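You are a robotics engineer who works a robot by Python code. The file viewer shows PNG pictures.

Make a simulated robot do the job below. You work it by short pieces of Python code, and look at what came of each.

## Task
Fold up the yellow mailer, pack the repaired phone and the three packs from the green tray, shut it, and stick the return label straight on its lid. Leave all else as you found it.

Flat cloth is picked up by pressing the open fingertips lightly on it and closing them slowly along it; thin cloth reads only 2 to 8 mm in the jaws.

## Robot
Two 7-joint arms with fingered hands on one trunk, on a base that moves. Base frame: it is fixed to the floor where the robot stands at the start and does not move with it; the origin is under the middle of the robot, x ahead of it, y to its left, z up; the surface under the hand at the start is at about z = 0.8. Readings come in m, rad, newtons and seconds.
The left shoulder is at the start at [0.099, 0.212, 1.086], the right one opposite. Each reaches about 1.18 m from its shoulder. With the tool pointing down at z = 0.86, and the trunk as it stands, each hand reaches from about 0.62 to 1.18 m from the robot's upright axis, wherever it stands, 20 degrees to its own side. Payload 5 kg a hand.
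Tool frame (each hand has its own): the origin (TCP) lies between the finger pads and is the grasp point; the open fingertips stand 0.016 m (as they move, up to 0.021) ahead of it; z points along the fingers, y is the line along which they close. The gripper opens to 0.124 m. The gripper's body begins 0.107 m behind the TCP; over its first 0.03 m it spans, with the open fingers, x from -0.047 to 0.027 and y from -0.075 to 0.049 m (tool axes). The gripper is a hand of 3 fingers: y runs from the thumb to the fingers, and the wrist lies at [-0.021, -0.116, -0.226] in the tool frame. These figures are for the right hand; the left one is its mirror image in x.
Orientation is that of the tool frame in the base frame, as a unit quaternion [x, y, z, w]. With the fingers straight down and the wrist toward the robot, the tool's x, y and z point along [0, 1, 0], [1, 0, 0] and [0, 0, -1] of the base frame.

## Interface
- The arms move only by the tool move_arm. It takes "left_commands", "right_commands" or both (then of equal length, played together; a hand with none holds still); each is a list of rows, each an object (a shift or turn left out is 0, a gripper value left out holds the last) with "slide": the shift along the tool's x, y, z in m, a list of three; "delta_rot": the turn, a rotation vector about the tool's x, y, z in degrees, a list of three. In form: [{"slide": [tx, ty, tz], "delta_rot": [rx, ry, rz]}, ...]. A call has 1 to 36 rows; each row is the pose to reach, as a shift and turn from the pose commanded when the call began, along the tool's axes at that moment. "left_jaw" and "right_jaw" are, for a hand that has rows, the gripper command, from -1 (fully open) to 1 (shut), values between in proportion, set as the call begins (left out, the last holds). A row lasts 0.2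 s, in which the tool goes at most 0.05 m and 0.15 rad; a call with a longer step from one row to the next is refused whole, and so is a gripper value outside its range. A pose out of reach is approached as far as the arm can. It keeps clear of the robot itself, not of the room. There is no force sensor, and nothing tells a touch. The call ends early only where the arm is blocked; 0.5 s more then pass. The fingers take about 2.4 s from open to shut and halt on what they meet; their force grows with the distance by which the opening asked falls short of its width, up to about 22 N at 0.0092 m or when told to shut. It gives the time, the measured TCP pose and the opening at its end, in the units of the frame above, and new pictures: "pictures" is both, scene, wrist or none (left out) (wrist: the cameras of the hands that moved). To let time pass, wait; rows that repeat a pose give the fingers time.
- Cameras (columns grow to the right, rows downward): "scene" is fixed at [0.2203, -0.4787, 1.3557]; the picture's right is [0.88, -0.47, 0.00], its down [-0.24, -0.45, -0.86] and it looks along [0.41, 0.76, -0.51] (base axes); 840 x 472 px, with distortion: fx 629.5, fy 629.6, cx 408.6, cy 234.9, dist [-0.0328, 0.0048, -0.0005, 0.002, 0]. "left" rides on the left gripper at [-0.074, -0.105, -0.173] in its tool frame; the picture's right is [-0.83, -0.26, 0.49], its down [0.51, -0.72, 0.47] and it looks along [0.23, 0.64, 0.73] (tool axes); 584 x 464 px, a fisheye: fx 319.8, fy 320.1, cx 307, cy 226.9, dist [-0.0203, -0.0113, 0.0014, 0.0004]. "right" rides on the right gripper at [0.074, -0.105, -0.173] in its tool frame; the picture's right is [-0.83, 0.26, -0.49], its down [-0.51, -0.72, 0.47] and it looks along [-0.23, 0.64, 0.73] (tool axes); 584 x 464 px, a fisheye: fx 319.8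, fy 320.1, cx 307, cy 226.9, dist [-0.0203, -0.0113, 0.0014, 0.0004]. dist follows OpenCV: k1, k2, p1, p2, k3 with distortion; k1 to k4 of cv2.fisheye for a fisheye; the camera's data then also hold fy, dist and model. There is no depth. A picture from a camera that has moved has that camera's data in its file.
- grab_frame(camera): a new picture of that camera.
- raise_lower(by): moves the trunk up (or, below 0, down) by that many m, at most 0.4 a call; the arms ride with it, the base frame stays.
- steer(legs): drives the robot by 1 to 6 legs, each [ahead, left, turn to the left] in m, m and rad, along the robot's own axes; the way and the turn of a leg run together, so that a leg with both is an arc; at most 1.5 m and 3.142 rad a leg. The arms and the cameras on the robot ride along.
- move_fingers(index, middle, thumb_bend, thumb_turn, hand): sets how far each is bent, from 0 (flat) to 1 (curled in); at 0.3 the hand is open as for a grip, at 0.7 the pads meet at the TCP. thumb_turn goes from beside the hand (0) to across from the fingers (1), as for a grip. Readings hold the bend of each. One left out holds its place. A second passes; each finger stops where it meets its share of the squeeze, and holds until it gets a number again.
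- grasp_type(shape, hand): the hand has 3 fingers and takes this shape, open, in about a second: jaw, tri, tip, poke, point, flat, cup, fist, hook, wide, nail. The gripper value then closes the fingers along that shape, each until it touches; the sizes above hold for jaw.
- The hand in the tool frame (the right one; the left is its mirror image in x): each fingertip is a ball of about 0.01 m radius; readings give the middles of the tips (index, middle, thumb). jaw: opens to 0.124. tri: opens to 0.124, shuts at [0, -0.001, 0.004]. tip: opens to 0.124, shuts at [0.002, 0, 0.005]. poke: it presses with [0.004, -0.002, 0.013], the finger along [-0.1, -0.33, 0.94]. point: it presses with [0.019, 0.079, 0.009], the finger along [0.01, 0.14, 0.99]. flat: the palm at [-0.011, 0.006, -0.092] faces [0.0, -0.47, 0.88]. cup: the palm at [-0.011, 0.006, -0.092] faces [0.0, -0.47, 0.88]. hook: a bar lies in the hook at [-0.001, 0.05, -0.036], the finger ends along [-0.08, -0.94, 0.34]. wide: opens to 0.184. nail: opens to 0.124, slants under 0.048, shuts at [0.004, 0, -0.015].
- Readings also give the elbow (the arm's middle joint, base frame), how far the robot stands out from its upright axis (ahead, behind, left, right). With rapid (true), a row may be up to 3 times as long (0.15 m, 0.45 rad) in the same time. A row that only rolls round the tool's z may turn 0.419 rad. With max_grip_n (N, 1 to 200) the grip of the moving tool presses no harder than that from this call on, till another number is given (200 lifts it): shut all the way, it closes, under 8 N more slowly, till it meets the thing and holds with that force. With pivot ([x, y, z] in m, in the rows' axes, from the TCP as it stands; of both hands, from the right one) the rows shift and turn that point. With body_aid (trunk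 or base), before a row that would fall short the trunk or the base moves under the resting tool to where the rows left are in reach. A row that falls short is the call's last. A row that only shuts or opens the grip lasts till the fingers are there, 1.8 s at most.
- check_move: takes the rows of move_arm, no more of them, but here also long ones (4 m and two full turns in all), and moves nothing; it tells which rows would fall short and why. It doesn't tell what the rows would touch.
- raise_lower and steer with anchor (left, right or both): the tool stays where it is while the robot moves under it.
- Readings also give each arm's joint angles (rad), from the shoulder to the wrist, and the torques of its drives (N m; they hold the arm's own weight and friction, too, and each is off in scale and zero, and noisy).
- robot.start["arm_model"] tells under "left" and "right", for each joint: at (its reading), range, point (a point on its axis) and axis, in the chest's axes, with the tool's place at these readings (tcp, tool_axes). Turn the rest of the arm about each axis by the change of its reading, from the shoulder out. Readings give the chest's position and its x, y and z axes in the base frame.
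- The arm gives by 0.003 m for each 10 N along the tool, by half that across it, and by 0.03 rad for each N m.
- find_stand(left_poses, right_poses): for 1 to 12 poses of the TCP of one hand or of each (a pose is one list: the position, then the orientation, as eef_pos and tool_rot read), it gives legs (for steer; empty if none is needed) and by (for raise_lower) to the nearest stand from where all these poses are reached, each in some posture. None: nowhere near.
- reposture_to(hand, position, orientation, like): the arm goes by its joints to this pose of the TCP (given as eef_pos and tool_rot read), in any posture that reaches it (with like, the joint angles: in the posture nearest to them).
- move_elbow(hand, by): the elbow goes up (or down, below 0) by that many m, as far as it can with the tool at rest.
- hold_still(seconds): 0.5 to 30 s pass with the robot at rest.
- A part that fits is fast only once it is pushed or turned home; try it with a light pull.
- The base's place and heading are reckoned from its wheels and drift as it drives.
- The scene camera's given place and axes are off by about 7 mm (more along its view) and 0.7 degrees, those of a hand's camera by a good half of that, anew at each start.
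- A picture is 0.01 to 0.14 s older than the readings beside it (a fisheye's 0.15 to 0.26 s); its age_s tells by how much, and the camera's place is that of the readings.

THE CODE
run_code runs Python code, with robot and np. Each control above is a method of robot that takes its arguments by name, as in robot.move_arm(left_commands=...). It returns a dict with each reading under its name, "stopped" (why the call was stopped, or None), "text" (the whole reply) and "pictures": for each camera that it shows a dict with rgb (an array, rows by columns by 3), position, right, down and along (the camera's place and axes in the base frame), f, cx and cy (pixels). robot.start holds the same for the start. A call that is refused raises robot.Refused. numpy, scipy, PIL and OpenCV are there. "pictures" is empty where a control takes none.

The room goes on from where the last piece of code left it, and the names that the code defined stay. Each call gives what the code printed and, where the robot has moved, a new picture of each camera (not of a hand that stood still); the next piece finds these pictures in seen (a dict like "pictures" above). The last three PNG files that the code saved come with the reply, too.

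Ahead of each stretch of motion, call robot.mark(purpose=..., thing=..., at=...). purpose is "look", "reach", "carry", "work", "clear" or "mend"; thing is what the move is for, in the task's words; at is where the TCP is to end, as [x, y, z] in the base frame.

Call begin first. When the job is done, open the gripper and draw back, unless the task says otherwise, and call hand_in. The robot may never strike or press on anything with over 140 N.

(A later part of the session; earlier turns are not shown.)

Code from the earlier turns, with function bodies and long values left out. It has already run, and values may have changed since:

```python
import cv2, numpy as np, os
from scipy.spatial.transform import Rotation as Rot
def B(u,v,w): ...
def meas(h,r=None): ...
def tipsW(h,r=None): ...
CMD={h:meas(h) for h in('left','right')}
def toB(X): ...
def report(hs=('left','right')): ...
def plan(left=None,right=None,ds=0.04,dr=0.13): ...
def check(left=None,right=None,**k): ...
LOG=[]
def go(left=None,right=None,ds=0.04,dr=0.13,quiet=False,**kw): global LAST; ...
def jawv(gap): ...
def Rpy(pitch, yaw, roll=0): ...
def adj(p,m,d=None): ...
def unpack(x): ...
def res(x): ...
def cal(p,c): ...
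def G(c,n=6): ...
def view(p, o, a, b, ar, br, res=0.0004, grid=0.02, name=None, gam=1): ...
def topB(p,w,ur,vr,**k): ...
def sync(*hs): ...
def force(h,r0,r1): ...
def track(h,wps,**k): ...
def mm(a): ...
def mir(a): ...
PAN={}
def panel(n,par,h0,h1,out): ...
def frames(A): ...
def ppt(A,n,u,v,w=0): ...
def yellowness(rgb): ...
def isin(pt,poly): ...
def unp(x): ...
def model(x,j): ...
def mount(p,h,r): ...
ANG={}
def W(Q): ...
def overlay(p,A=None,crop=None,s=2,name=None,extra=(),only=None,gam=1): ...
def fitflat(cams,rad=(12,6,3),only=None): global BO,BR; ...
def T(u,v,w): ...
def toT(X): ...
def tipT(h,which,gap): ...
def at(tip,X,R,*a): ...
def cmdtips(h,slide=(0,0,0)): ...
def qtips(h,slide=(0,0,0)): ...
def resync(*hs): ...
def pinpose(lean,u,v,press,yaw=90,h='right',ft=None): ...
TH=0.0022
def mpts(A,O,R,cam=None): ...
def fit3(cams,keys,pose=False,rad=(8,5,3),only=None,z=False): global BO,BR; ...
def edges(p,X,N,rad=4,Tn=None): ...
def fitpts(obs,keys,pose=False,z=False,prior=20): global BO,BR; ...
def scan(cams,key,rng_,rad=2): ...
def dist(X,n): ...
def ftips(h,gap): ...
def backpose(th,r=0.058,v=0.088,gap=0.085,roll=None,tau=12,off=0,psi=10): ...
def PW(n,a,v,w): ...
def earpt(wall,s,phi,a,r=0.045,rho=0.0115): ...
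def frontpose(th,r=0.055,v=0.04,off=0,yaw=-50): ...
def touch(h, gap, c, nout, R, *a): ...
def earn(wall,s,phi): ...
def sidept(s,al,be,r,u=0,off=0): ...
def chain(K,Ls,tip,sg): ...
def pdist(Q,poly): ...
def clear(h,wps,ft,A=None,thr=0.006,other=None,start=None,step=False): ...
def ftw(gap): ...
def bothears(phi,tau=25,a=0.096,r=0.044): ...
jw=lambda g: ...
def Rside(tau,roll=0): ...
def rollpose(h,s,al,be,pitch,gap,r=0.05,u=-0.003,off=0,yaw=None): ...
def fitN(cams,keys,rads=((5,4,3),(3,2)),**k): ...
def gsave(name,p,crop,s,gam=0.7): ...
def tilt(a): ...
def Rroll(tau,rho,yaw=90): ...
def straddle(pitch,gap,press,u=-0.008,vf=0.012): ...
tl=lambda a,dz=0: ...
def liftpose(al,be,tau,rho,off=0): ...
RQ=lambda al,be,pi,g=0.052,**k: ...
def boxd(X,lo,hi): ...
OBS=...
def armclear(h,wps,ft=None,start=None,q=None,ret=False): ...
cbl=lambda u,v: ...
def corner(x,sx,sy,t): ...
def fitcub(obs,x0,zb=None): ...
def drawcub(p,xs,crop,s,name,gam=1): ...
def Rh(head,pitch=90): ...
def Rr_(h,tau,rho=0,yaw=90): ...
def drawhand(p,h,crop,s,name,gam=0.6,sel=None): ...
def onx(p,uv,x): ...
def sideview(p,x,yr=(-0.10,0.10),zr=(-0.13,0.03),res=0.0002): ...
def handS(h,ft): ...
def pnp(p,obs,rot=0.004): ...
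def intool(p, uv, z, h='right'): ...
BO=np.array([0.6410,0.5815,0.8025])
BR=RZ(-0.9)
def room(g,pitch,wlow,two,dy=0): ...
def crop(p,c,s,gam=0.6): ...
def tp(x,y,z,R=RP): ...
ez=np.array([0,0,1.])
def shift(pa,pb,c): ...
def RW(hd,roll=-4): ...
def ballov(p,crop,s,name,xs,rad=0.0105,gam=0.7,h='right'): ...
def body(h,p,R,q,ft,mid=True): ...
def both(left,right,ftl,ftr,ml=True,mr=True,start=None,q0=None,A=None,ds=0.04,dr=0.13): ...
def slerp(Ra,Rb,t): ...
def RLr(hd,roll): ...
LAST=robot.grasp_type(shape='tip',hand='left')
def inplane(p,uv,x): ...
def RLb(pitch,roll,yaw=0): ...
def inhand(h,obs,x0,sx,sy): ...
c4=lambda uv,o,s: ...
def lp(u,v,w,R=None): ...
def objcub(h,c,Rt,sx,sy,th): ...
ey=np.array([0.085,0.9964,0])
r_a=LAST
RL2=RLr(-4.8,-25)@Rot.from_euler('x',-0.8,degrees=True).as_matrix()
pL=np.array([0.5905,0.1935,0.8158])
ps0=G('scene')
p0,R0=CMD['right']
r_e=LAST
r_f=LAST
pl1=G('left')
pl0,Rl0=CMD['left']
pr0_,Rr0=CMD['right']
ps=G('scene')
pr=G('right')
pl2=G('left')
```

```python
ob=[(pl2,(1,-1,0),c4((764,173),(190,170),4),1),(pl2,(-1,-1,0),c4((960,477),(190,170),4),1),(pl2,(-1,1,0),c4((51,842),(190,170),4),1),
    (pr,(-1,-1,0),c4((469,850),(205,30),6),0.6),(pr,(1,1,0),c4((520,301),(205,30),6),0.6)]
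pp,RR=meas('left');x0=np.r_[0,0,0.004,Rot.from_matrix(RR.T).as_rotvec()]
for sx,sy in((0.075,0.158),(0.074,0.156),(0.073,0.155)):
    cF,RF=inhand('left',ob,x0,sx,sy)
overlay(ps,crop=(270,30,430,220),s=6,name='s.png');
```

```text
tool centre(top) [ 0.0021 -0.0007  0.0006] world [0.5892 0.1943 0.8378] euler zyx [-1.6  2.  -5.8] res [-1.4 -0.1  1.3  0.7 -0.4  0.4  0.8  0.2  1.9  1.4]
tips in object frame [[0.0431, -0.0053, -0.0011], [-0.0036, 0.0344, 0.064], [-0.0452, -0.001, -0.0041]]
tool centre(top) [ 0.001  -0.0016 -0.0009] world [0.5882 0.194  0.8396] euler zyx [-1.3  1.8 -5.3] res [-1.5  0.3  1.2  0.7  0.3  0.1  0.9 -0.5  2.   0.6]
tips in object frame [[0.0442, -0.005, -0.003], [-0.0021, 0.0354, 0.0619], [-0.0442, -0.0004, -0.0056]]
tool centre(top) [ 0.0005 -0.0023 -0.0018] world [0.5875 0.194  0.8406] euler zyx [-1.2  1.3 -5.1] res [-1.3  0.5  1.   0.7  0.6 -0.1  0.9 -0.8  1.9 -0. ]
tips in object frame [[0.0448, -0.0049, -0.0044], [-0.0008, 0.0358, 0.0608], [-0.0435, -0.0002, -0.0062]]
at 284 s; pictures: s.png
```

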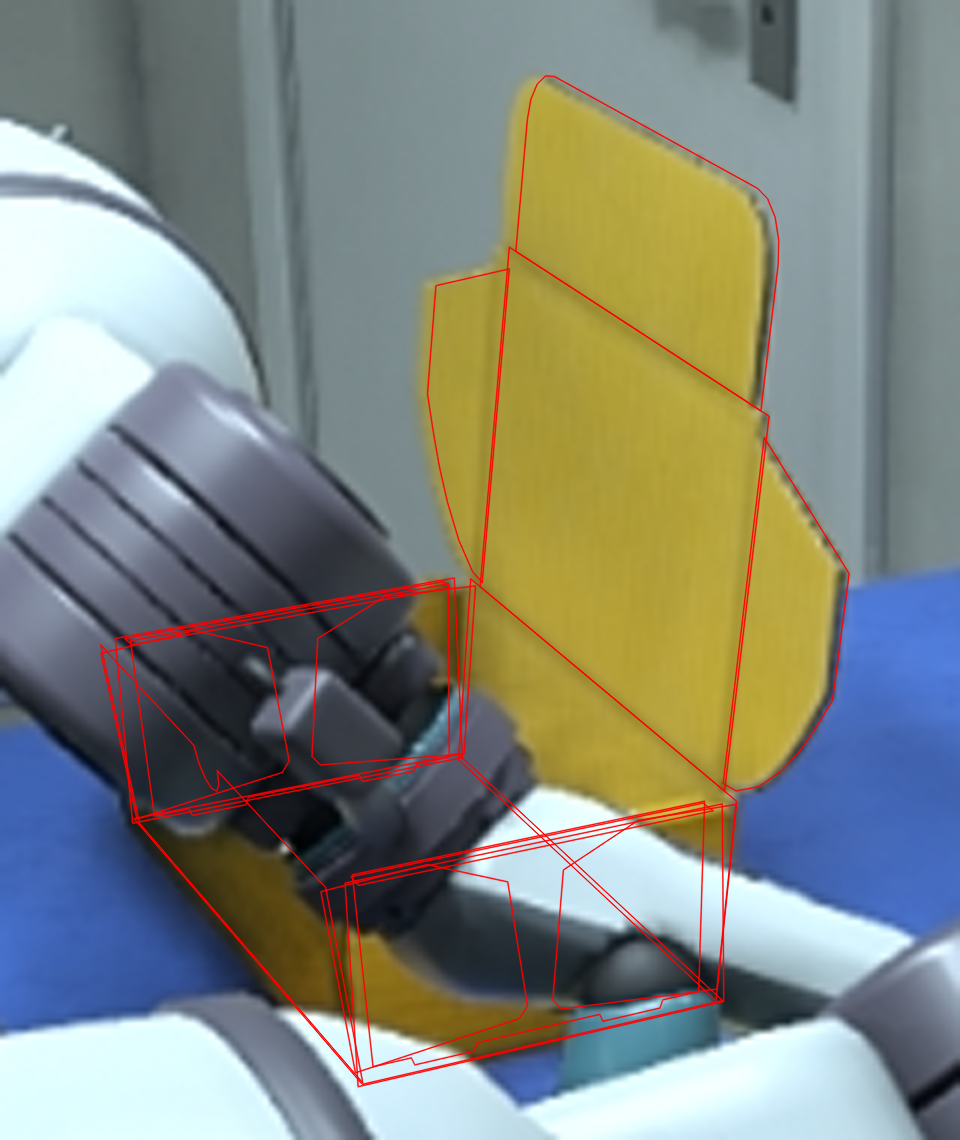

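```python
BO=BO+np.array([-0.003,0,0])
cF,RF=inhand('left',ob,x0,0.0745,0.157)
RB=BR@RF.T
print(Rot.from_matrix(Rh(-0.9).T@RB).as_euler('xyz',degrees=True))
ftl=np.array(LAST['left_fingertips']);mid=ftl[[0,2]].mean(0)
def lpF(u,v,w): return (B(u,v,w)-RB@cF,RB)   # pose by the centre of the phone's top face
pl0,Rl0=CMD['left']
L1=[(pl0+[0.003,0.02,0.025],Rl0,0.018),(np.array([0.612,0.33,0.905]),RB,0.03),lpF(-0.009,-0.08,0.100)+(0.035,),lpF(-0.004,0,0.088)+(0.02,)]
both(L1,None,ftl,np.array(LAST['right_fingertips']),False,True)
go(left=L1)
ps=G('scene');pl=G('left')
print(toB(objcub('left',cF,RF,0.0745,0.157,0.0085)[0]).round(4),shift(pl2,pl,(330,235,400,300)))
overlay(pl,crop=(100,120,500,440),s=3,name='l.png');overlay(ps,crop=(270,30,430,220),s=6,name='s.png');
```

```text
tool centre(top) [ 0.0015 -0.0012 -0.0002] world [0.5887 0.1942 0.8387] euler zyx [-1.4  1.9 -5.6] res [-1.4  0.1  1.3  0.7 -0.   0.3  0.9 -0.1  1.9  1. ]
tips in object frame [[0.0437, -0.0051, -0.0021], [-0.0028, 0.0349, 0.0629], [-0.0447, -0.0007, -0.0048]]
[ -2.5279 -19.4831   4.0431]
{'left': 17, 'right': 1} {'l-tray': (22, 'thumbtip', 0), 'l-front': (15, 'thumbtip', 15), 'l-earFR': (20, 'thumbtip', 10), 'l-earBR': (23, 'indextip', 10), 'l-outR': (17, 'thumbtip', 10), 'l-stripR': (17, 'thumbtip', 10), 'l-inR': (19, 'thumbtip', 10), 'r-tray': (19, 'indextip', 0), 'l-back': (24, 'indextip', 16), 'l-lid': (12, 'index1', 16), 'l-wingR': (21, 'index1', 10)} margins {'left': np.float64(0.28), 'right': np.float64(0.78)} {'left': [2.16, 0.61, -1.52, 1.97, 0.94, -1.15, 1.51], 'right': [1.24, 1.48, -0.56, 1.5, 2.01, -1.23, -0.97]}
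t 288.4 stopped: None
left tcp [0.6331 0.5805 0.8903] B [-0.0049 -0.0011  0.0878] err mm [-1.9  0.5 -0.6] rot err deg [-0.11  0.17 -0.21] gap 0.0669 bend [0.48, 1.0, 0.48, 1.0]
   tipsB [[0.0389, -0.0046, 0.0843], [-0.0084, 0.0355, 0.1503], [-0.0512, -0.0019, 0.0832]] q [2.159, 0.613, -1.515, 1.967, 0.939, -1.15, 1.506] tau [27.69, -1.51, 33.42, 0.36, -0.87, 0.89, -0.07] elbow [0.3828, 1.1073, 1.0735]
[[-0.0435 -0.0779  0.0877]
 [-0.0429  0.0791  0.0873]
 [ 0.0316  0.0789  0.0871]
 [ 0.031  -0.0781  0.0875]] (array([[-0.45, -1.48,  0.  ]]), 0.691)
at 288 s; pictures: scene, left, l.png, s.png
```

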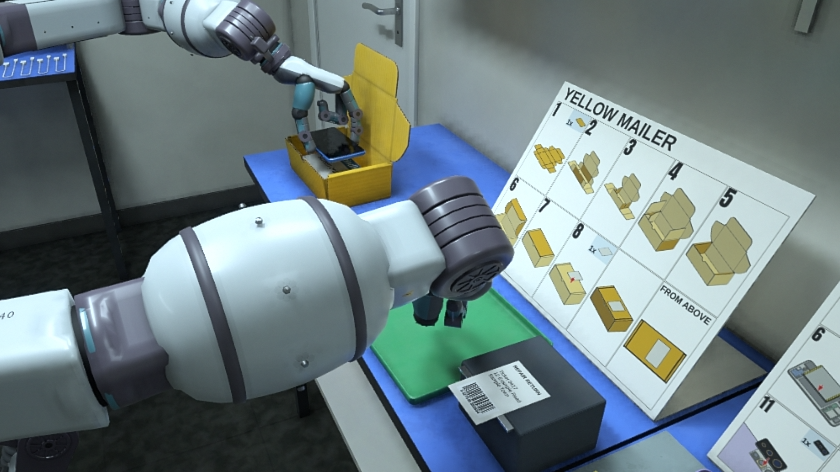

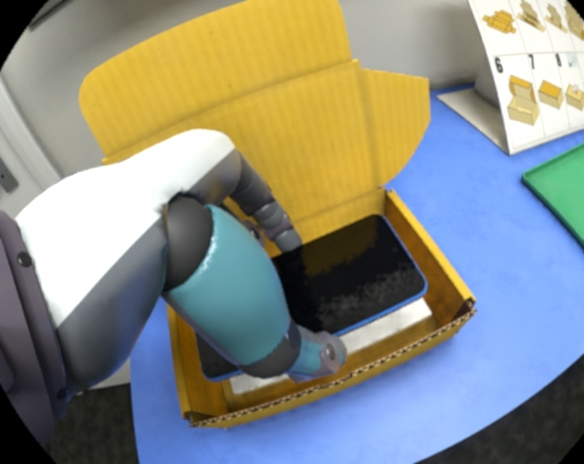

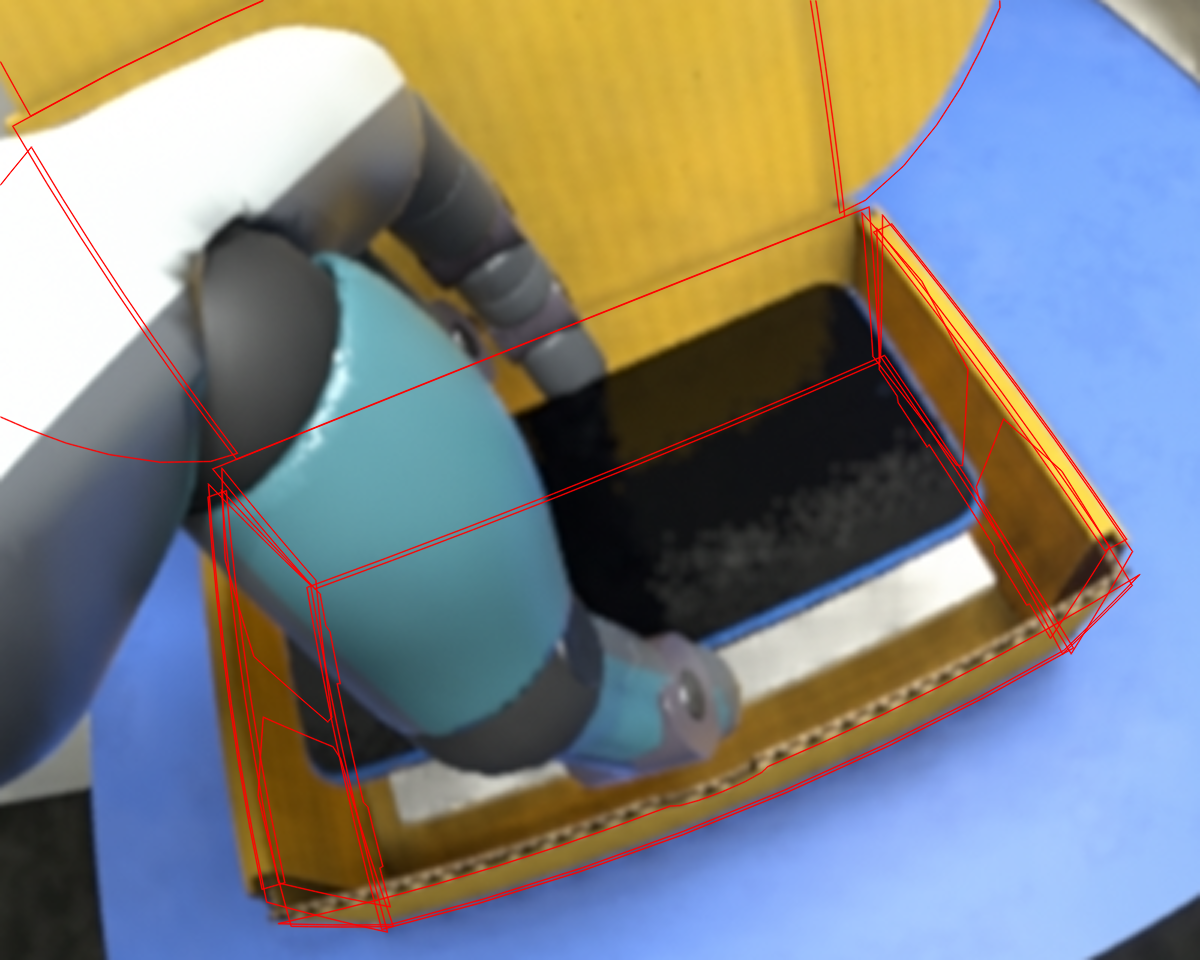

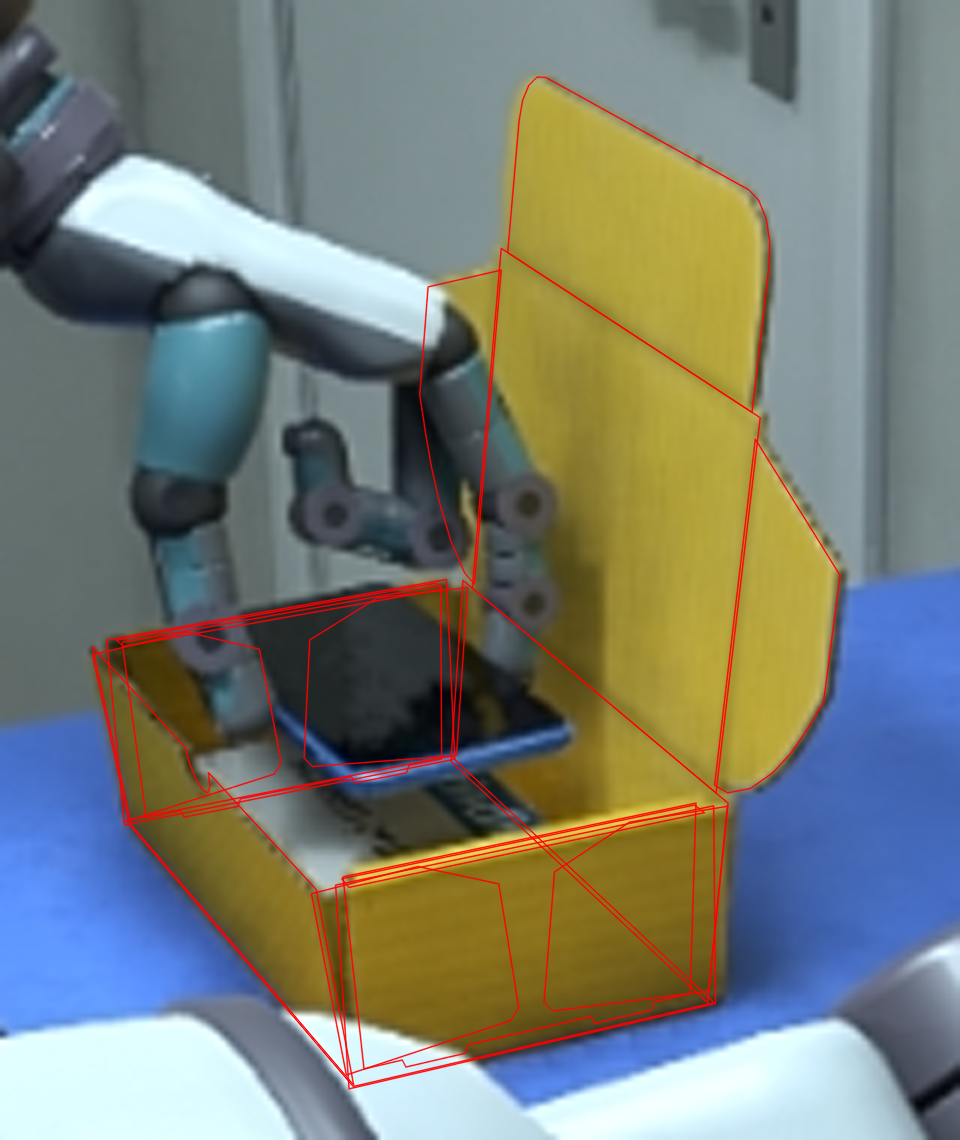

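```python
e=lpF(0.0055,0.0015,0.0435)
r_a=LAST
go(left=[lpF(0.0035,0.0015,0.068)+(0.012,),lpF(0.0055,0.0015,0.050)+(0.008,),e+(0.003,)])
r_b=LAST;print(force('left',r_a,LAST))
ps=G('scene');pl=G('left')
overlay(pl,crop=(100,120,500,440),s=3,name='l.png');gsave('s.png',ps,(270,70,430,220),7,0.8)
```

```text
t 290.2 stopped: None
left tcp [0.6441 0.5806 0.848 ] B [ 0.0061 -0.0008  0.0455] err mm [-0.5 -0.7  1.6] rot err deg [-0.03  0.27 -0.06] gap 0.067 bend [0.48, 1.0, 0.49, 1.0]
   tipsB [[0.0499, -0.0042, 0.0419], [0.0026, 0.0357, 0.108], [-0.0402, -0.0017, 0.041]] q [2.112, 0.607, -1.543, 1.934, 0.883, -1.105, 1.506] tau [25.99, -0.97, 29.83, -0.27, -0.51, 0.45, -0.15] elbow [0.384, 1.1053, 1.0471]
[ 0.3  0.4 -4.1]
at 290 s; pictures: scene, left, l.png, s.png
```

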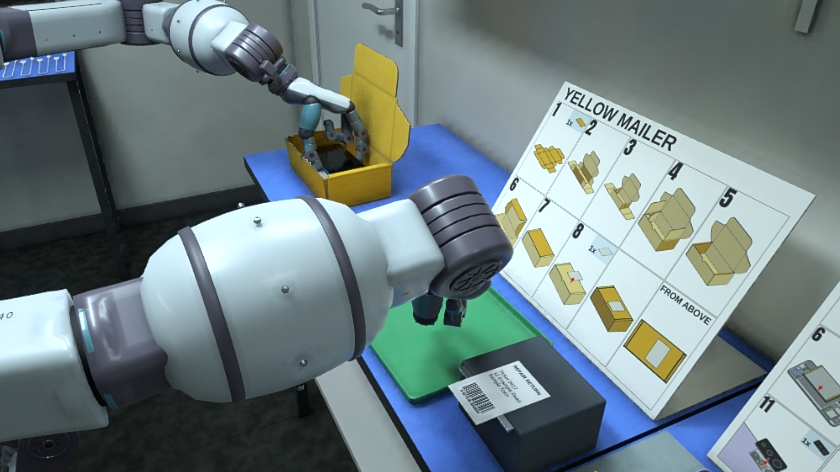

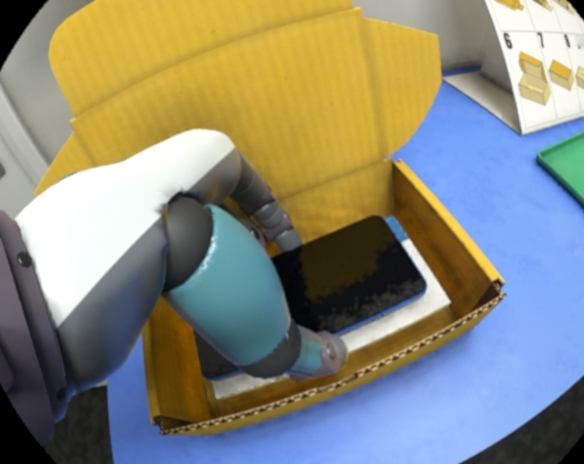

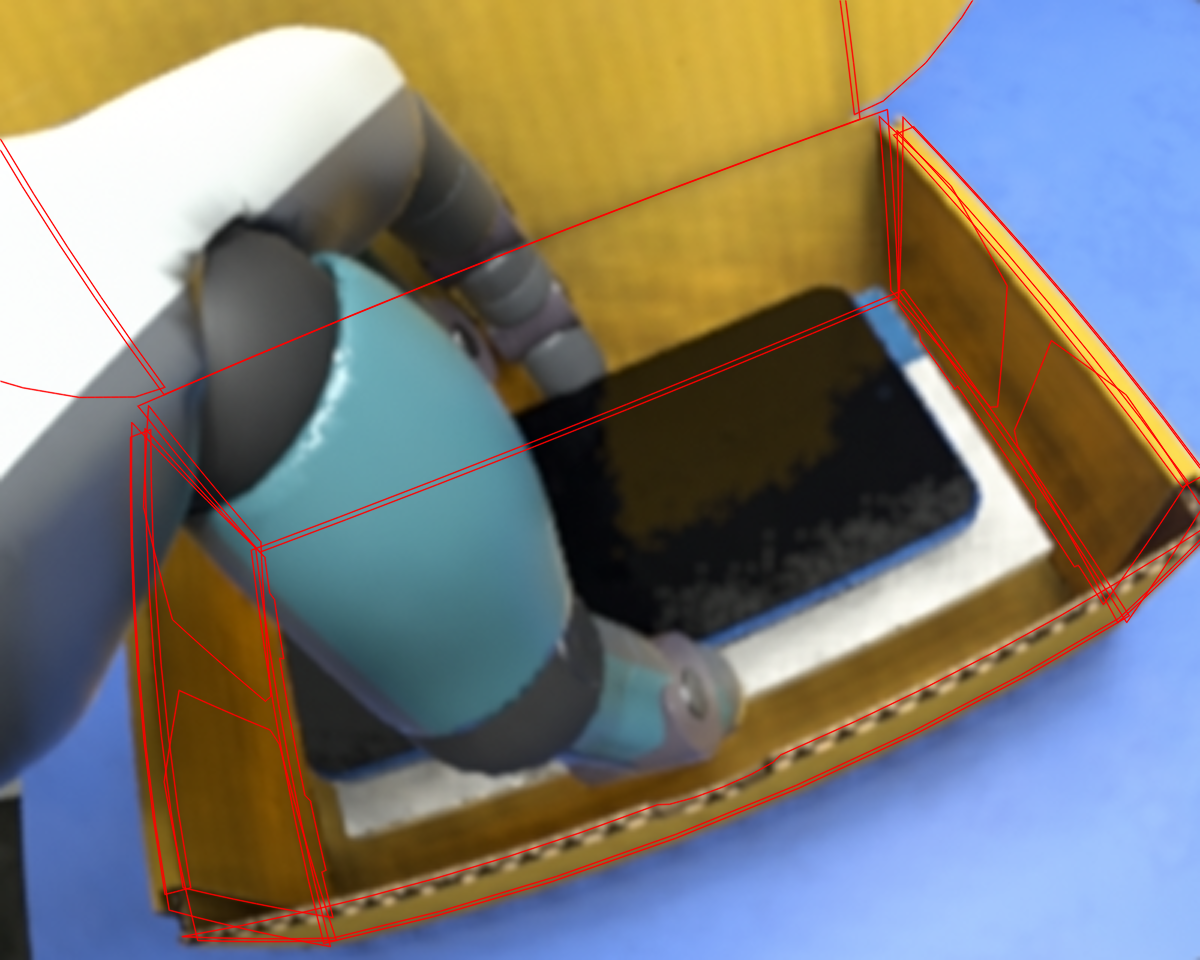

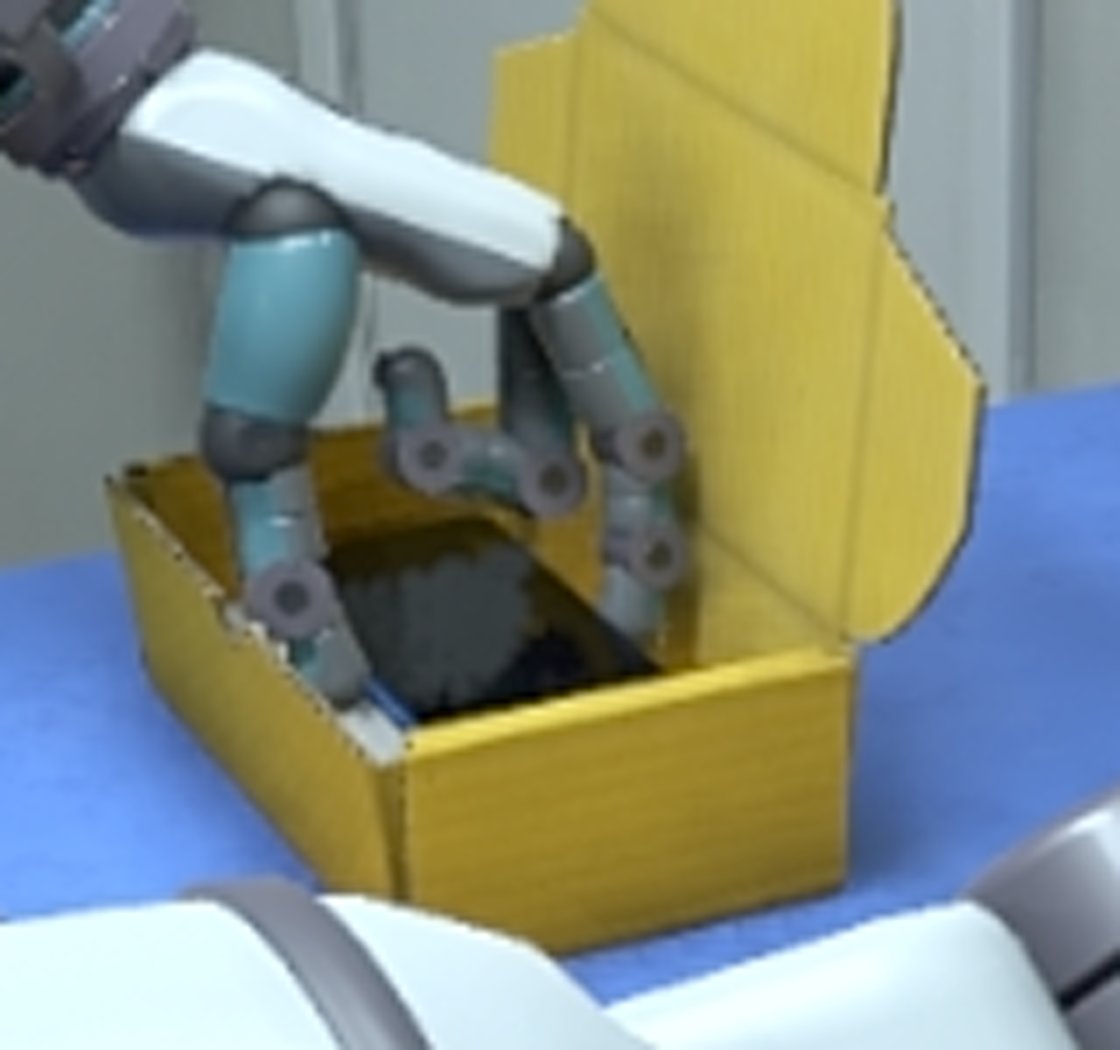

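```python
robot.mark(purpose='clear',thing='phone',at=lpF(0,0,0.10)[0].round(3).tolist())
e1=lpF(0.005,0.0015,0.0445)
go(left=[e1,e1,e1,lpF(0.0045,0.002,0.062)+(0.006,),lpF(-0.004,0.008,0.100)+(0.015,)],left_jaw=jawv(0.079))
ps=G('scene');pl=G('left')
overlay(pl,crop=(100,120,500,440),s=3,name='l.png');gsave('s.png',ps,(270,70,430,220),7,0.8)
```

```text
t 292.4 stopped: None
left tcp [0.6331 0.5858 0.9035] B [-0.005   0.0042  0.101 ] err mm [-2.1 -2.2  0.6] rot err deg [-0.14  0.02 -0.1 ] gap 0.0786 bend [0.44, 0.93, 0.45, 0.99]
   tipsB [[0.0454, -0.0, 0.0984], [-0.0091, 0.0359, 0.1495], [-0.056, 0.006, 0.095]] q [2.178, 0.627, -1.499, 1.972, 0.969, -1.161, 1.489] tau [26.22, -2.27, 31.68, -0.89, -0.62, 0.83, -0.13] elbow [0.382, 1.1109, 1.0771]
at 292 s; pictures: scene, left, l.png, s.png
```

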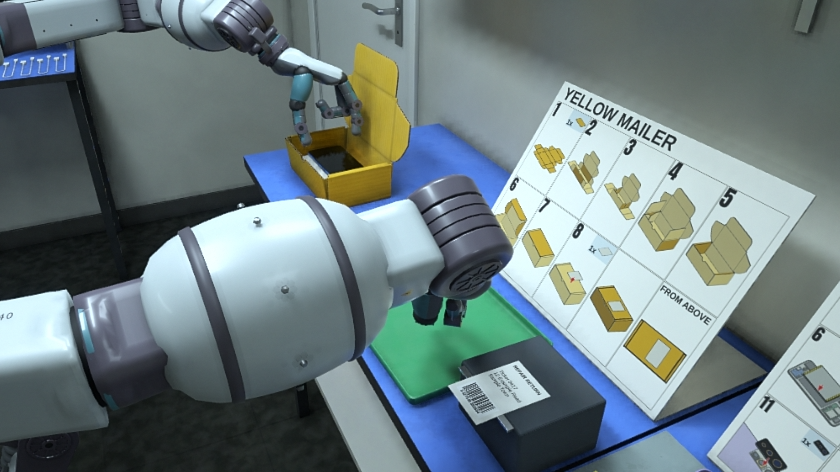

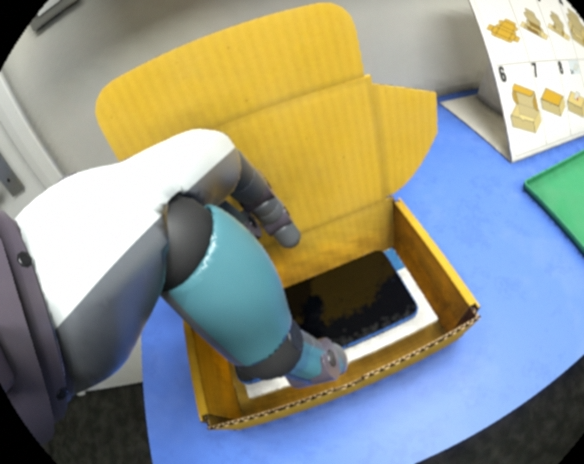

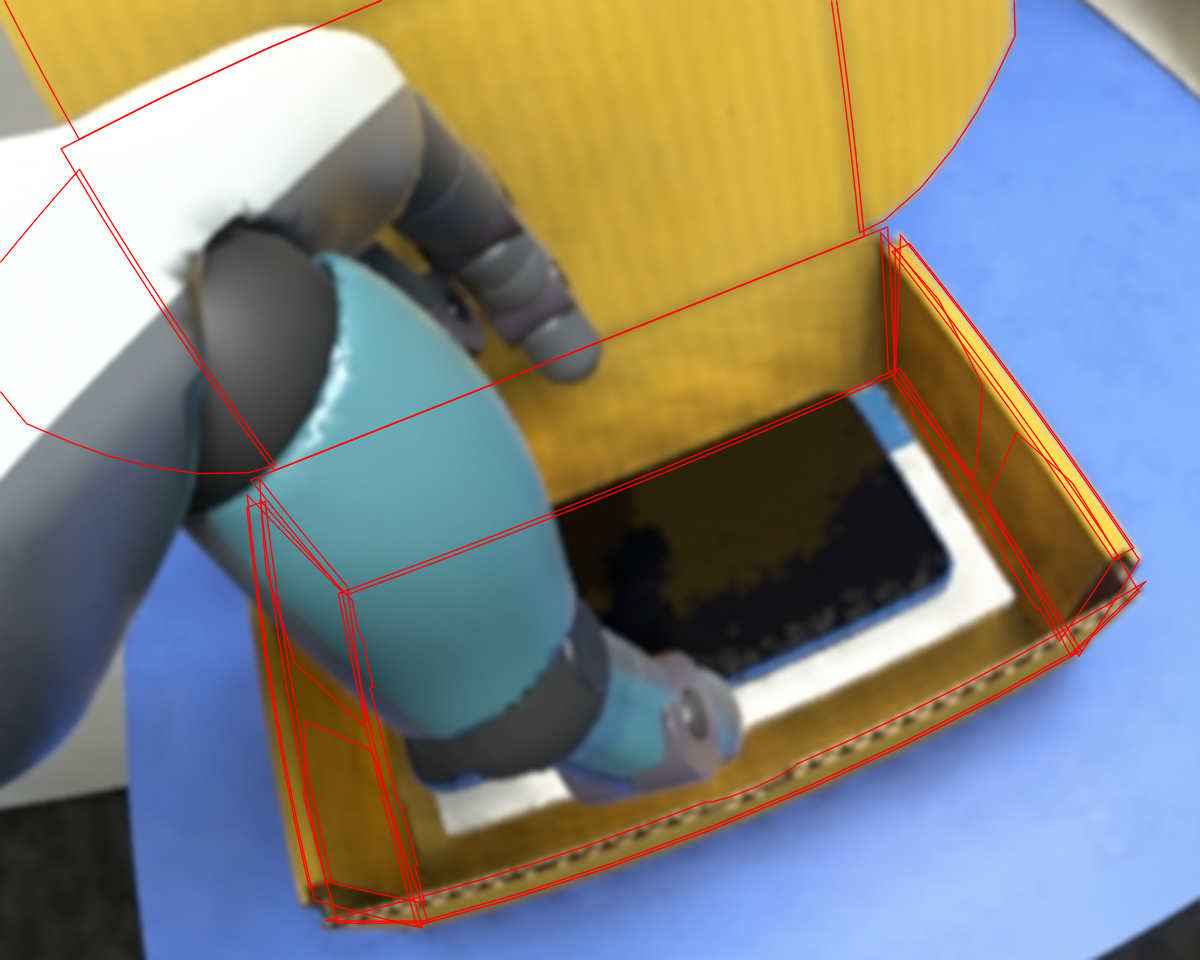

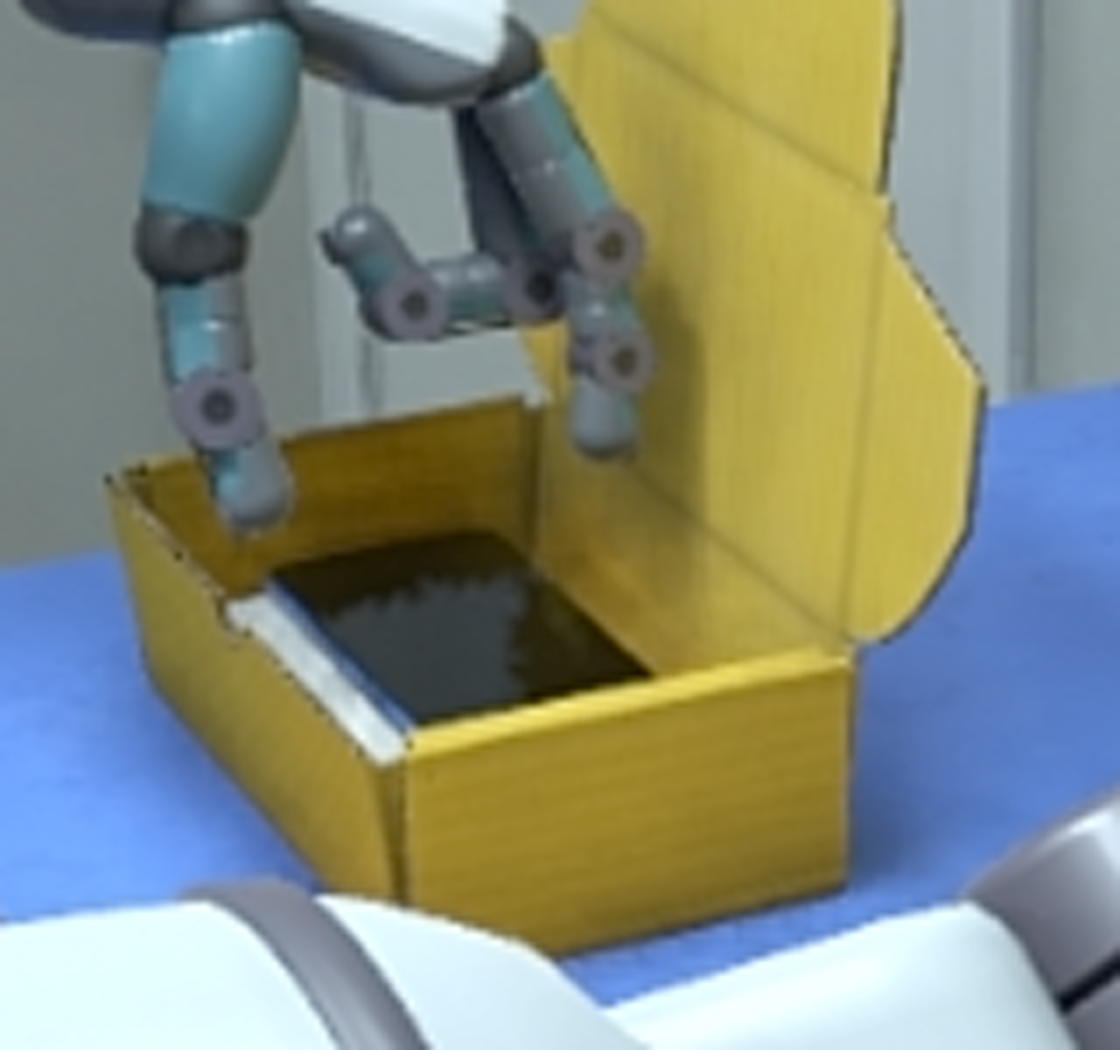

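```python
for k in ('back','lid','tuck','wingL','wingR','front','stripL'):
    print(k,PAN[k]['par'],(PAN[k]['h0']*1000).round(1),(PAN[k]['h1']*1000).round(1),(PAN[k]['out']*1000).round(1).tolist())
print('TH',TH,'BO',BO)
for r in LOG:
    if 112<r['clock']<150:
        p,R=meas('right',r); print(r['clock'],toB(p).round(4),(BR.T@R[:,2]).round(2),(BR.T@R[:,1]).round(2),r['right_finger_gap'],r['right_joint angles'])
```

```text
back base [61.5  0. ] [61.5 -1. ] [[61.5, -106.0], [130.0, -106.0], [130.0, 106.0], [61.5, 106.0]]
lid back [130.   0.] [130.  -1.] [[130.0, -97.5], [250.0, -97.5], [250.0, 97.5], [130.0, 97.5]]
tuck lid [250.   0.] [250.  -1.] [[250.0, 92.0], [294.0, 92.0], [300.9, 90.6], [306.7, 86.7], [310.6, 80.9], [312.0, 74.0], [312.0, -74.0], [310.6, -80.9], [306.7, -86.7], [300.9, -90.6], [294.0, -92.0], [250.0, -92.0]]
wingL lid [ 0. 96.] [ 1. 96.] [[132.0, 96.0], [133.0, 105.0], [140.0, 119.0], [150.0, 131.5], [160.0, 141.0], [170.0, 148.5], [182.0, 156.5], [221.0, 156.5], [243.0, 96.0]]
wingR lid [  0. -96.] [ -1. -96.] [[132.0, -96.0], [133.0, -105.0], [140.0, -119.0], [150.0, -131.5], [160.0, -141.0], [170.0, -148.5], [182.0, -156.5], [221.0, -156.5], [243.0, -96.0]]
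front base [-61.5   0. ] [-61.5   1. ] [[-61.5, -106.0], [-130.0, -106.0], [-130.0, -11.0], [-124.5, -9.5], [-120.5, -5.5], [-119.0, -0.0], [-120.5, 5.5], [-124.5, 9.5], [-130.0, 11.0], [-130.0, 106.0], [-61.5, 106.0]]
stripL outL [  0.  177.5] [  1.  177.5] [[-58.8, 177.5], [-58.5, 184.0], [58.5, 184.0], [58.8, 177.5]]
TH 0.0022 BO [0.638  0.5815 0.8025]
112.6 [-0.0654 -0.0552  0.037 ] [ 0.03  0.87 -0.5 ] [ 1.   -0.04 -0.  ] 0.1832 [1.059, 1.007, -0.55, 2.136, 1.129, -0.635, 1.213]
114.1 [-0.0554 -0.0203  0.0277] [-0.    0.91 -0.42] [ 1.  0. -0.] 0.1837 [1.075, 0.922, -0.59, 2.077, 1.19, -0.583, 1.138]
115.6 [-0.052  -0.0152  0.0483] [-0.01  0.91 -0.42] [ 1.    0.01 -0.  ] 0.1574 [1.108, 0.911, -0.583, 2.087, 1.185, -0.621, 1.166]
116.7 [-0.0505 -0.0141  0.0478] [-0.01  0.91 -0.42] [1.   0.01 0.  ] 0.1508 [1.108, 0.909, -0.581, 2.087, 1.182, -0.618, 1.166]
118.2 [-0.0541 -0.0144  0.0404] [-0.    0.91 -0.42] [ 1.  0. -0.] 0.1029 [1.091, 0.909, -0.581, 2.089, 1.171, -0.611, 1.168]
121.3 [-0.0605  0.0126  0.0519] [-0.01  0.91 -0.42] [1.   0.01 0.  ] 0.0536 [1.117, 0.864, -0.597, 2.121, 1.075, -0.656, 1.257]
123.2 [-0.0604  0.0551  0.0425] [-0.    0.91 -0.42] [1.   0.01 0.  ] 0.0753 [1.122, 0.768, -0.621, 2.121, 0.951, -0.707, 1.318]
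125.5 [-0.0529 -0.0115  0.0289] [-0.01  0.91 -0.42] [1.   0.01 0.  ] 0.1838 [1.082, 0.901, -0.595, 2.075, 1.164, -0.593, 1.152]
127.0 [-0.0528  0.041   0.017 ] [ 0.    0.91 -0.41] [1.   0.02 0.04] 0.1838 [1.084, 0.787, -0.63, 2.07, 1.012, -0.6, 1.206]
129.4 [-0.057   0.0305  0.0394] [-0.01  0.94 -0.34] [1.   0.01 0.  ] 0.1453 [1.068, 0.813, -0.593, 2.091, 1.08, -0.578, 1.234]
133.2 [-0.0578  0.0305  0.0377] [-0.    0.94 -0.34] [1.   0.01 0.  ] 0.1325 [1.066, 0.813, -0.593, 2.091, 1.079, -0.578, 1.234]
135.7 [-0.0576  0.0309  0.0372] [-0.01  0.94 -0.34] [1.   0.01 0.  ] 0.1325 [1.066, 0.813, -0.593, 2.091, 1.079, -0.578, 1.234]
140.1 [-0.0562  0.0317  0.0397] [-0.    0.94 -0.34] [1.   0.01 0.  ] 0.1324 [1.073, 0.81, -0.593, 2.091, 1.077, -0.583, 1.236]
142.3 [-0.0563  0.032   0.0398] [-0.01  0.94 -0.34] [1.   0.01 0.  ] 0.1322 [1.075, 0.808, -0.593, 2.091, 1.079, -0.585, 1.236]
143.4 [-0.0562  0.032   0.0397] [-0.01  0.94 -0.34] [1.   0.01 0.  ] 0.1326 [1.075, 0.81, -0.593, 2.091, 1.077, -0.585, 1.236]
145.0 [-0.0566  0.0318  0.0402] [-0.01  0.94 -0.34] [1.   0.01 0.  ] 0.1306 [1.075, 0.81, -0.593, 2.089, 1.08, -0.583, 1.234]
146.9 [-0.0551 -0.0312  0.0512] [-0.03  0.93 -0.37] [1.   0.03 0.  ] 0.16 [1.087, 0.955, -0.574, 2.068, 1.349, -0.548, 1.044]
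148.7 [-0.0804 -0.1552  0.032 ] [ 0.03  0.91 -0.41] [ 1.   -0.04 -0.  ] 0.0709 [0.845, 1.211, -0.414, 2.063, 1.74, -0.408, 0.707]
at 292 s; pictures: none, as the robot has not moved
```

```python
OBS['tray']=((0.478,-0.025,0.8),(0.71,0.29,0.812))
A0=dict(ANG); AH=dict(ANG); AH.update(back=89.5,front=89.5)
def mir(ft,h): 
    ft=np.array(ft,float).copy()
    if h=='left': ft[:,0]*=-1
    return ft
def ftg(h,g): return mir(ftw(g),h)
RV=Rr_('right',20)
pr0_,Rr0=CMD['right']
R1=[(np.array([0.56,0.12,0.875]),slerp(Rr0,RV,0.3)),(np.array([0.61,0.30,0.875]),RV),(B(0,-0.15,0.05),RV)]
s1,q1=both(None,R1,np.array(LAST['left_fingertips']),np.array(LAST['right_fingertips']),False,True)
for tau,w in((20,0.04),(20,0.034),(15,0.036),(25,0.036)):
    RV=Rr_('right',tau)
    print(tau,w); both(None,[(B(0,-0.09,w),RV)],np.array(LAST['left_fingertips']),ftg('right',0.16),False,True,{'left':CMD['left'],'right':(B(0,-0.15,0.05),RV)},q1)
    both(None,[(B(0,-0.09,w),RV)],np.array(LAST['left_fingertips']),ftg('right',0.128),False,True,{'left':CMD['left'],'right':(B(0,-0.09,w),RV)},q1,A=AH)
```

```text
{'left': 1, 'right': 16} {'l-front': (20, 'thumbtip', 0), 'l-back': (26, 'indextip', 0), 'l-lid': (9, 'index2', 0), 'l-tuck': (30, 'index1', 0), 'r-stripR': (28, 'indextip', 15), 'r-back': (27, 'indextip', 15), 'r-wingR': (11, 'indextip', 15), 'r-earBR': (28, 'indextip', 15), 'r-outR': (27, 'indextip', 15)} margins {'left': np.float64(0.54), 'right': np.float64(0.36)} {'left': [2.18, 0.63, -1.5, 1.97, 0.96, -1.16, 1.49], 'right': [1.32, 1.18, -0.86, 1.85, 2.13, -0.39, 0.41]}
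20 0.04
{'left': 1, 'right': 2} {'l-front': (20, 'thumbtip', 0), 'l-back': (26, 'indextip', 0), 'l-lid': (9, 'index2', 0), 'l-tuck': (30, 'index1', 0), 'r-table': (19, 'middletip', 1), 'r-base': (28, 'middletip', 1), 'r-front': (10, 'thumbtip', 1), 'r-back': (9, 'index2', 1), 'r-lid': (13, 'indextip', 1), 'r-earFR': (10, 'thumbtip', 1), 'r-earBR': (9, 'indextip', 1), 'r-wingR': (8, 'index2', 1), 'r-outR': (13, 'index2', 1), 'r-stripR': (18, 'index2', 1), 'r-inR': (20, 'indextip', 1)} margins {'left': np.float64(0.54), 'right': np.float64(0.62)} {'left': [2.18, 0.63, -1.5, 1.97, 0.96, -1.16, 1.49], 'right': [1.44, 1.13, -1.04, 1.9, 1.91, -0.28, 0.64]}
{'left': 1, 'right': 1} {'l-front': (17, 'thumbtip', 0), 'l-back': (22, 'indextip', 0), 'l-lid': (-5, 'index1', 0), 'l-tuck': (12, 'index1', 0), 'l-wingL': (30, 'palm', 0), 'r-table': (16, 'middletip', 0), 'r-base': (16, 'middletip', 0), 'r-front': (-7, 'thumb2', 0), 'r-back': (-3, 'index2', 0), 'r-lid': (6, 'index2', 0), 'r-earFR': (-7, 'thumb2', 0), 'r-earBR': (-3, 'index2', 0), 'r-wingR': (5, 'index2', 0), 'r-outR': (-9, 'thumb2', 0), 'r-stripR': (4, 'index2', 0), 'r-inR': (-2, 'thumb2', 0)} margins {'left': np.float64(0.54), 'right': np.float64(0.62)} {'left': [2.18, 0.63, -1.5, 1.97, 0.96, -1.16, 1.49], 'right': [1.45, 1.13, -1.04, 1.9, 1.92, -0.28, 0.64]}
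20 0.034
{'left': 1, 'right': 2} {'l-front': (20, 'thumbtip', 0), 'l-back': (26, 'indextip', 0), 'l-lid': (9, 'index2', 0), 'l-tuck': (30, 'index1', 0), 'r-tray': (26, 'arm', 1), 'r-table': (13, 'middletip', 1), 'r-base': (24, 'middletip', 1), 'r-front': (10, 'thumbtip', 1), 'r-back': (10, 'index2', 1), 'r-lid': (16, 'indextip', 1), 'r-earFR': (11, 'thumbtip', 1), 'r-earBR': (10, 'index2', 1), 'r-wingR': (12, 'index2', 1), 'r-outR': (13, 'index2', 1), 'r-stripR': (20, 'index2', 1), 'r-inR': (20, 'indextip', 1)} margins {'left': np.float64(0.54), 'right': np.float64(0.62)} {'left': [2.18, 0.63, -1.5, 1.97, 0.96, -1.16, 1.49], 'right': [1.43, 1.12, -1.03, 1.89, 1.92, -0.28, 0.62]}
{'left': 1, 'right': 1} {'l-front': (17, 'thumbtip', 0), 'l-back': (22, 'indextip', 0), 'l-lid': (-5, 'index1', 0), 'l-tuck': (12, 'index1', 0), 'l-wingL': (30, 'palm', 0), 'r-tray': (26, 'arm', 0), 'r-table': (10, 'middletip', 0), 'r-base': (11, 'middletip', 0), 'r-front': (-7, 'thumb2', 0), 'r-back': (-3, 'index2', 0), 'r-lid': (10, 'index2', 0), 'r-earFR': (-7, 'thumb2', 0), 'r-earBR': (-3, 'index2', 0), 'r-wingR': (10, 'index2', 0), 'r-outR': (-9, 'thumb2', 0), 'r-stripR': (8, 'index2', 0), 'r-inR': (-1, 'thumb2', 0)} margins {'left': np.float64(0.54), 'right': np.float64(0.62)} {'left': [2.18, 0.63, -1.5, 1.97, 0.96, -1.16, 1.49], 'right': [1.43, 1.12, -1.03, 1.89, 1.92, -0.28, 0.62]}
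15 0.036
{'left': 1, 'right': 2} {'l-front': (20, 'thumbtip', 0), 'l-back': (26, 'indextip', 0), 'l-lid': (9, 'index2', 0), 'l-tuck': (30, 'index1', 0), 'r-tray': (9, 'arm', 1), 'r-table': (14, 'middletip', 1), 'r-base': (25, 'middletip', 1), 'r-front': (11, 'thumbtip', 1), 'r-back': (10, 'indextip', 1), 'r-lid': (16, 'indextip', 1), 'r-earFR': (11, 'thumbtip', 1), 'r-earBR': (10, 'indextip', 1), 'r-wingR': (14, 'index2', 1), 'r-outR': (14, 'index2', 1), 'r-stripR': (21, 'index2', 1), 'r-inR': (20, 'indextip', 1)} margins {'left': np.float64(0.54), 'right': np.float64(0.64)} {'left': [2.18, 0.63, -1.5, 1.97, 0.96, -1.16, 1.49], 'right': [1.32, 1.09, -0.92, 1.87, 2.11, -0.28, 0.45]}
{'left': 1, 'right': 1} {'l-front': (17, 'thumbtip', 0), 'l-back': (22, 'indextip', 0), 'l-lid': (-5, 'index1', 0), 'l-tuck': (12, 'index1', 0), 'l-wingL': (30, 'palm', 0), 'r-tray': (9, 'arm', 0), 'r-table': (12, 'middletip', 0), 'r-base': (12, 'middletip', 0), 'r-front': (-7, 'thumb2', 0), 'r-back': (-3, 'index2', 0), 'r-lid': (10, 'index2', 0), 'r-earFR': (-6, 'thumb2', 0), 'r-earBR': (-2, 'index2', 0), 'r-wingR': (10, 'index2', 0), 'r-outR': (-9, 'thumb2', 0), 'r-stripR': (8, 'index2', 0), 'r-inR': (-1, 'thumb2', 0)} margins {'left': np.float64(0.54), 'right': np.float64(0.64)} {'left': [2.18, 0.63, -1.5, 1.97, 0.96, -1.16, 1.49], 'right': [1.31, 1.09, -0.9, 1.87, 2.09, -0.29, 0.46]}
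25 0.036
{'left': 1, 'right': 2} {'l-front': (20, 'thumbtip', 0), 'l-back': (26, 'indextip', 0), 'l-lid': (9, 'index2', 0), 'l-tuck': (30, 'index1', 0), 'r-table': (16, 'middletip', 1), 'r-base': (26, 'middletip', 1), 'r-front': (10, 'thumbtip', 1), 'r-back': (8, 'index2', 1), 'r-lid': (14, 'indextip', 1), 'r-earFR': (10, 'thumbtip', 1), 'r-earBR': (9, 'index2', 1), 'r-wingR': (7, 'index1', 1), 'r-outR': (13, 'index2', 1), 'r-stripR': (17, 'index2', 1), 'r-inR': (19, 'index2', 1)} margins {'left': np.float64(0.54), 'right': np.float64(0.6)} {'left': [2.18, 0.63, -1.5, 1.97, 0.96, -1.16, 1.49], 'right': [1.54, 1.14, -1.13, 1.91, 1.72, -0.3, 0.82]}
{'left': 1, 'right': 1} {'l-front': (17, 'thumbtip', 0), 'l-back': (22, 'indextip', 0), 'l-lid': (-5, 'index1', 0), 'l-tuck': (12, 'index1', 0), 'l-wingL': (30, 'palm', 0), 'r-table': (12, 'middletip', 0), 'r-base': (13, 'middletip', 0), 'r-front': (-8, 'thumb2', 0), 'r-back': (-3, 'index2', 0), 'r-lid': (7, 'index2', 0), 'r-earFR': (-7, 'thumb2', 0), 'r-earBR': (-3, 'index2', 0), 'r-wingR': (5, 'index1', 0), 'r-outR': (-9, 'thumb2', 0), 'r-stripR': (4, 'index2', 0), 'r-inR': (-2, 'thumb2', 0)} margins {'left': np.float64(0.54), 'right': np.float64(0.6)} {'left': [2.18, 0.63, -1.5, 1.97, 0.96, -1.16, 1.49], 'right': [1.56, 1.15, -1.15, 1.91, 1.73, -0.29, 0.82]}
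at 292 s; pictures: none, as the robot has not moved
```

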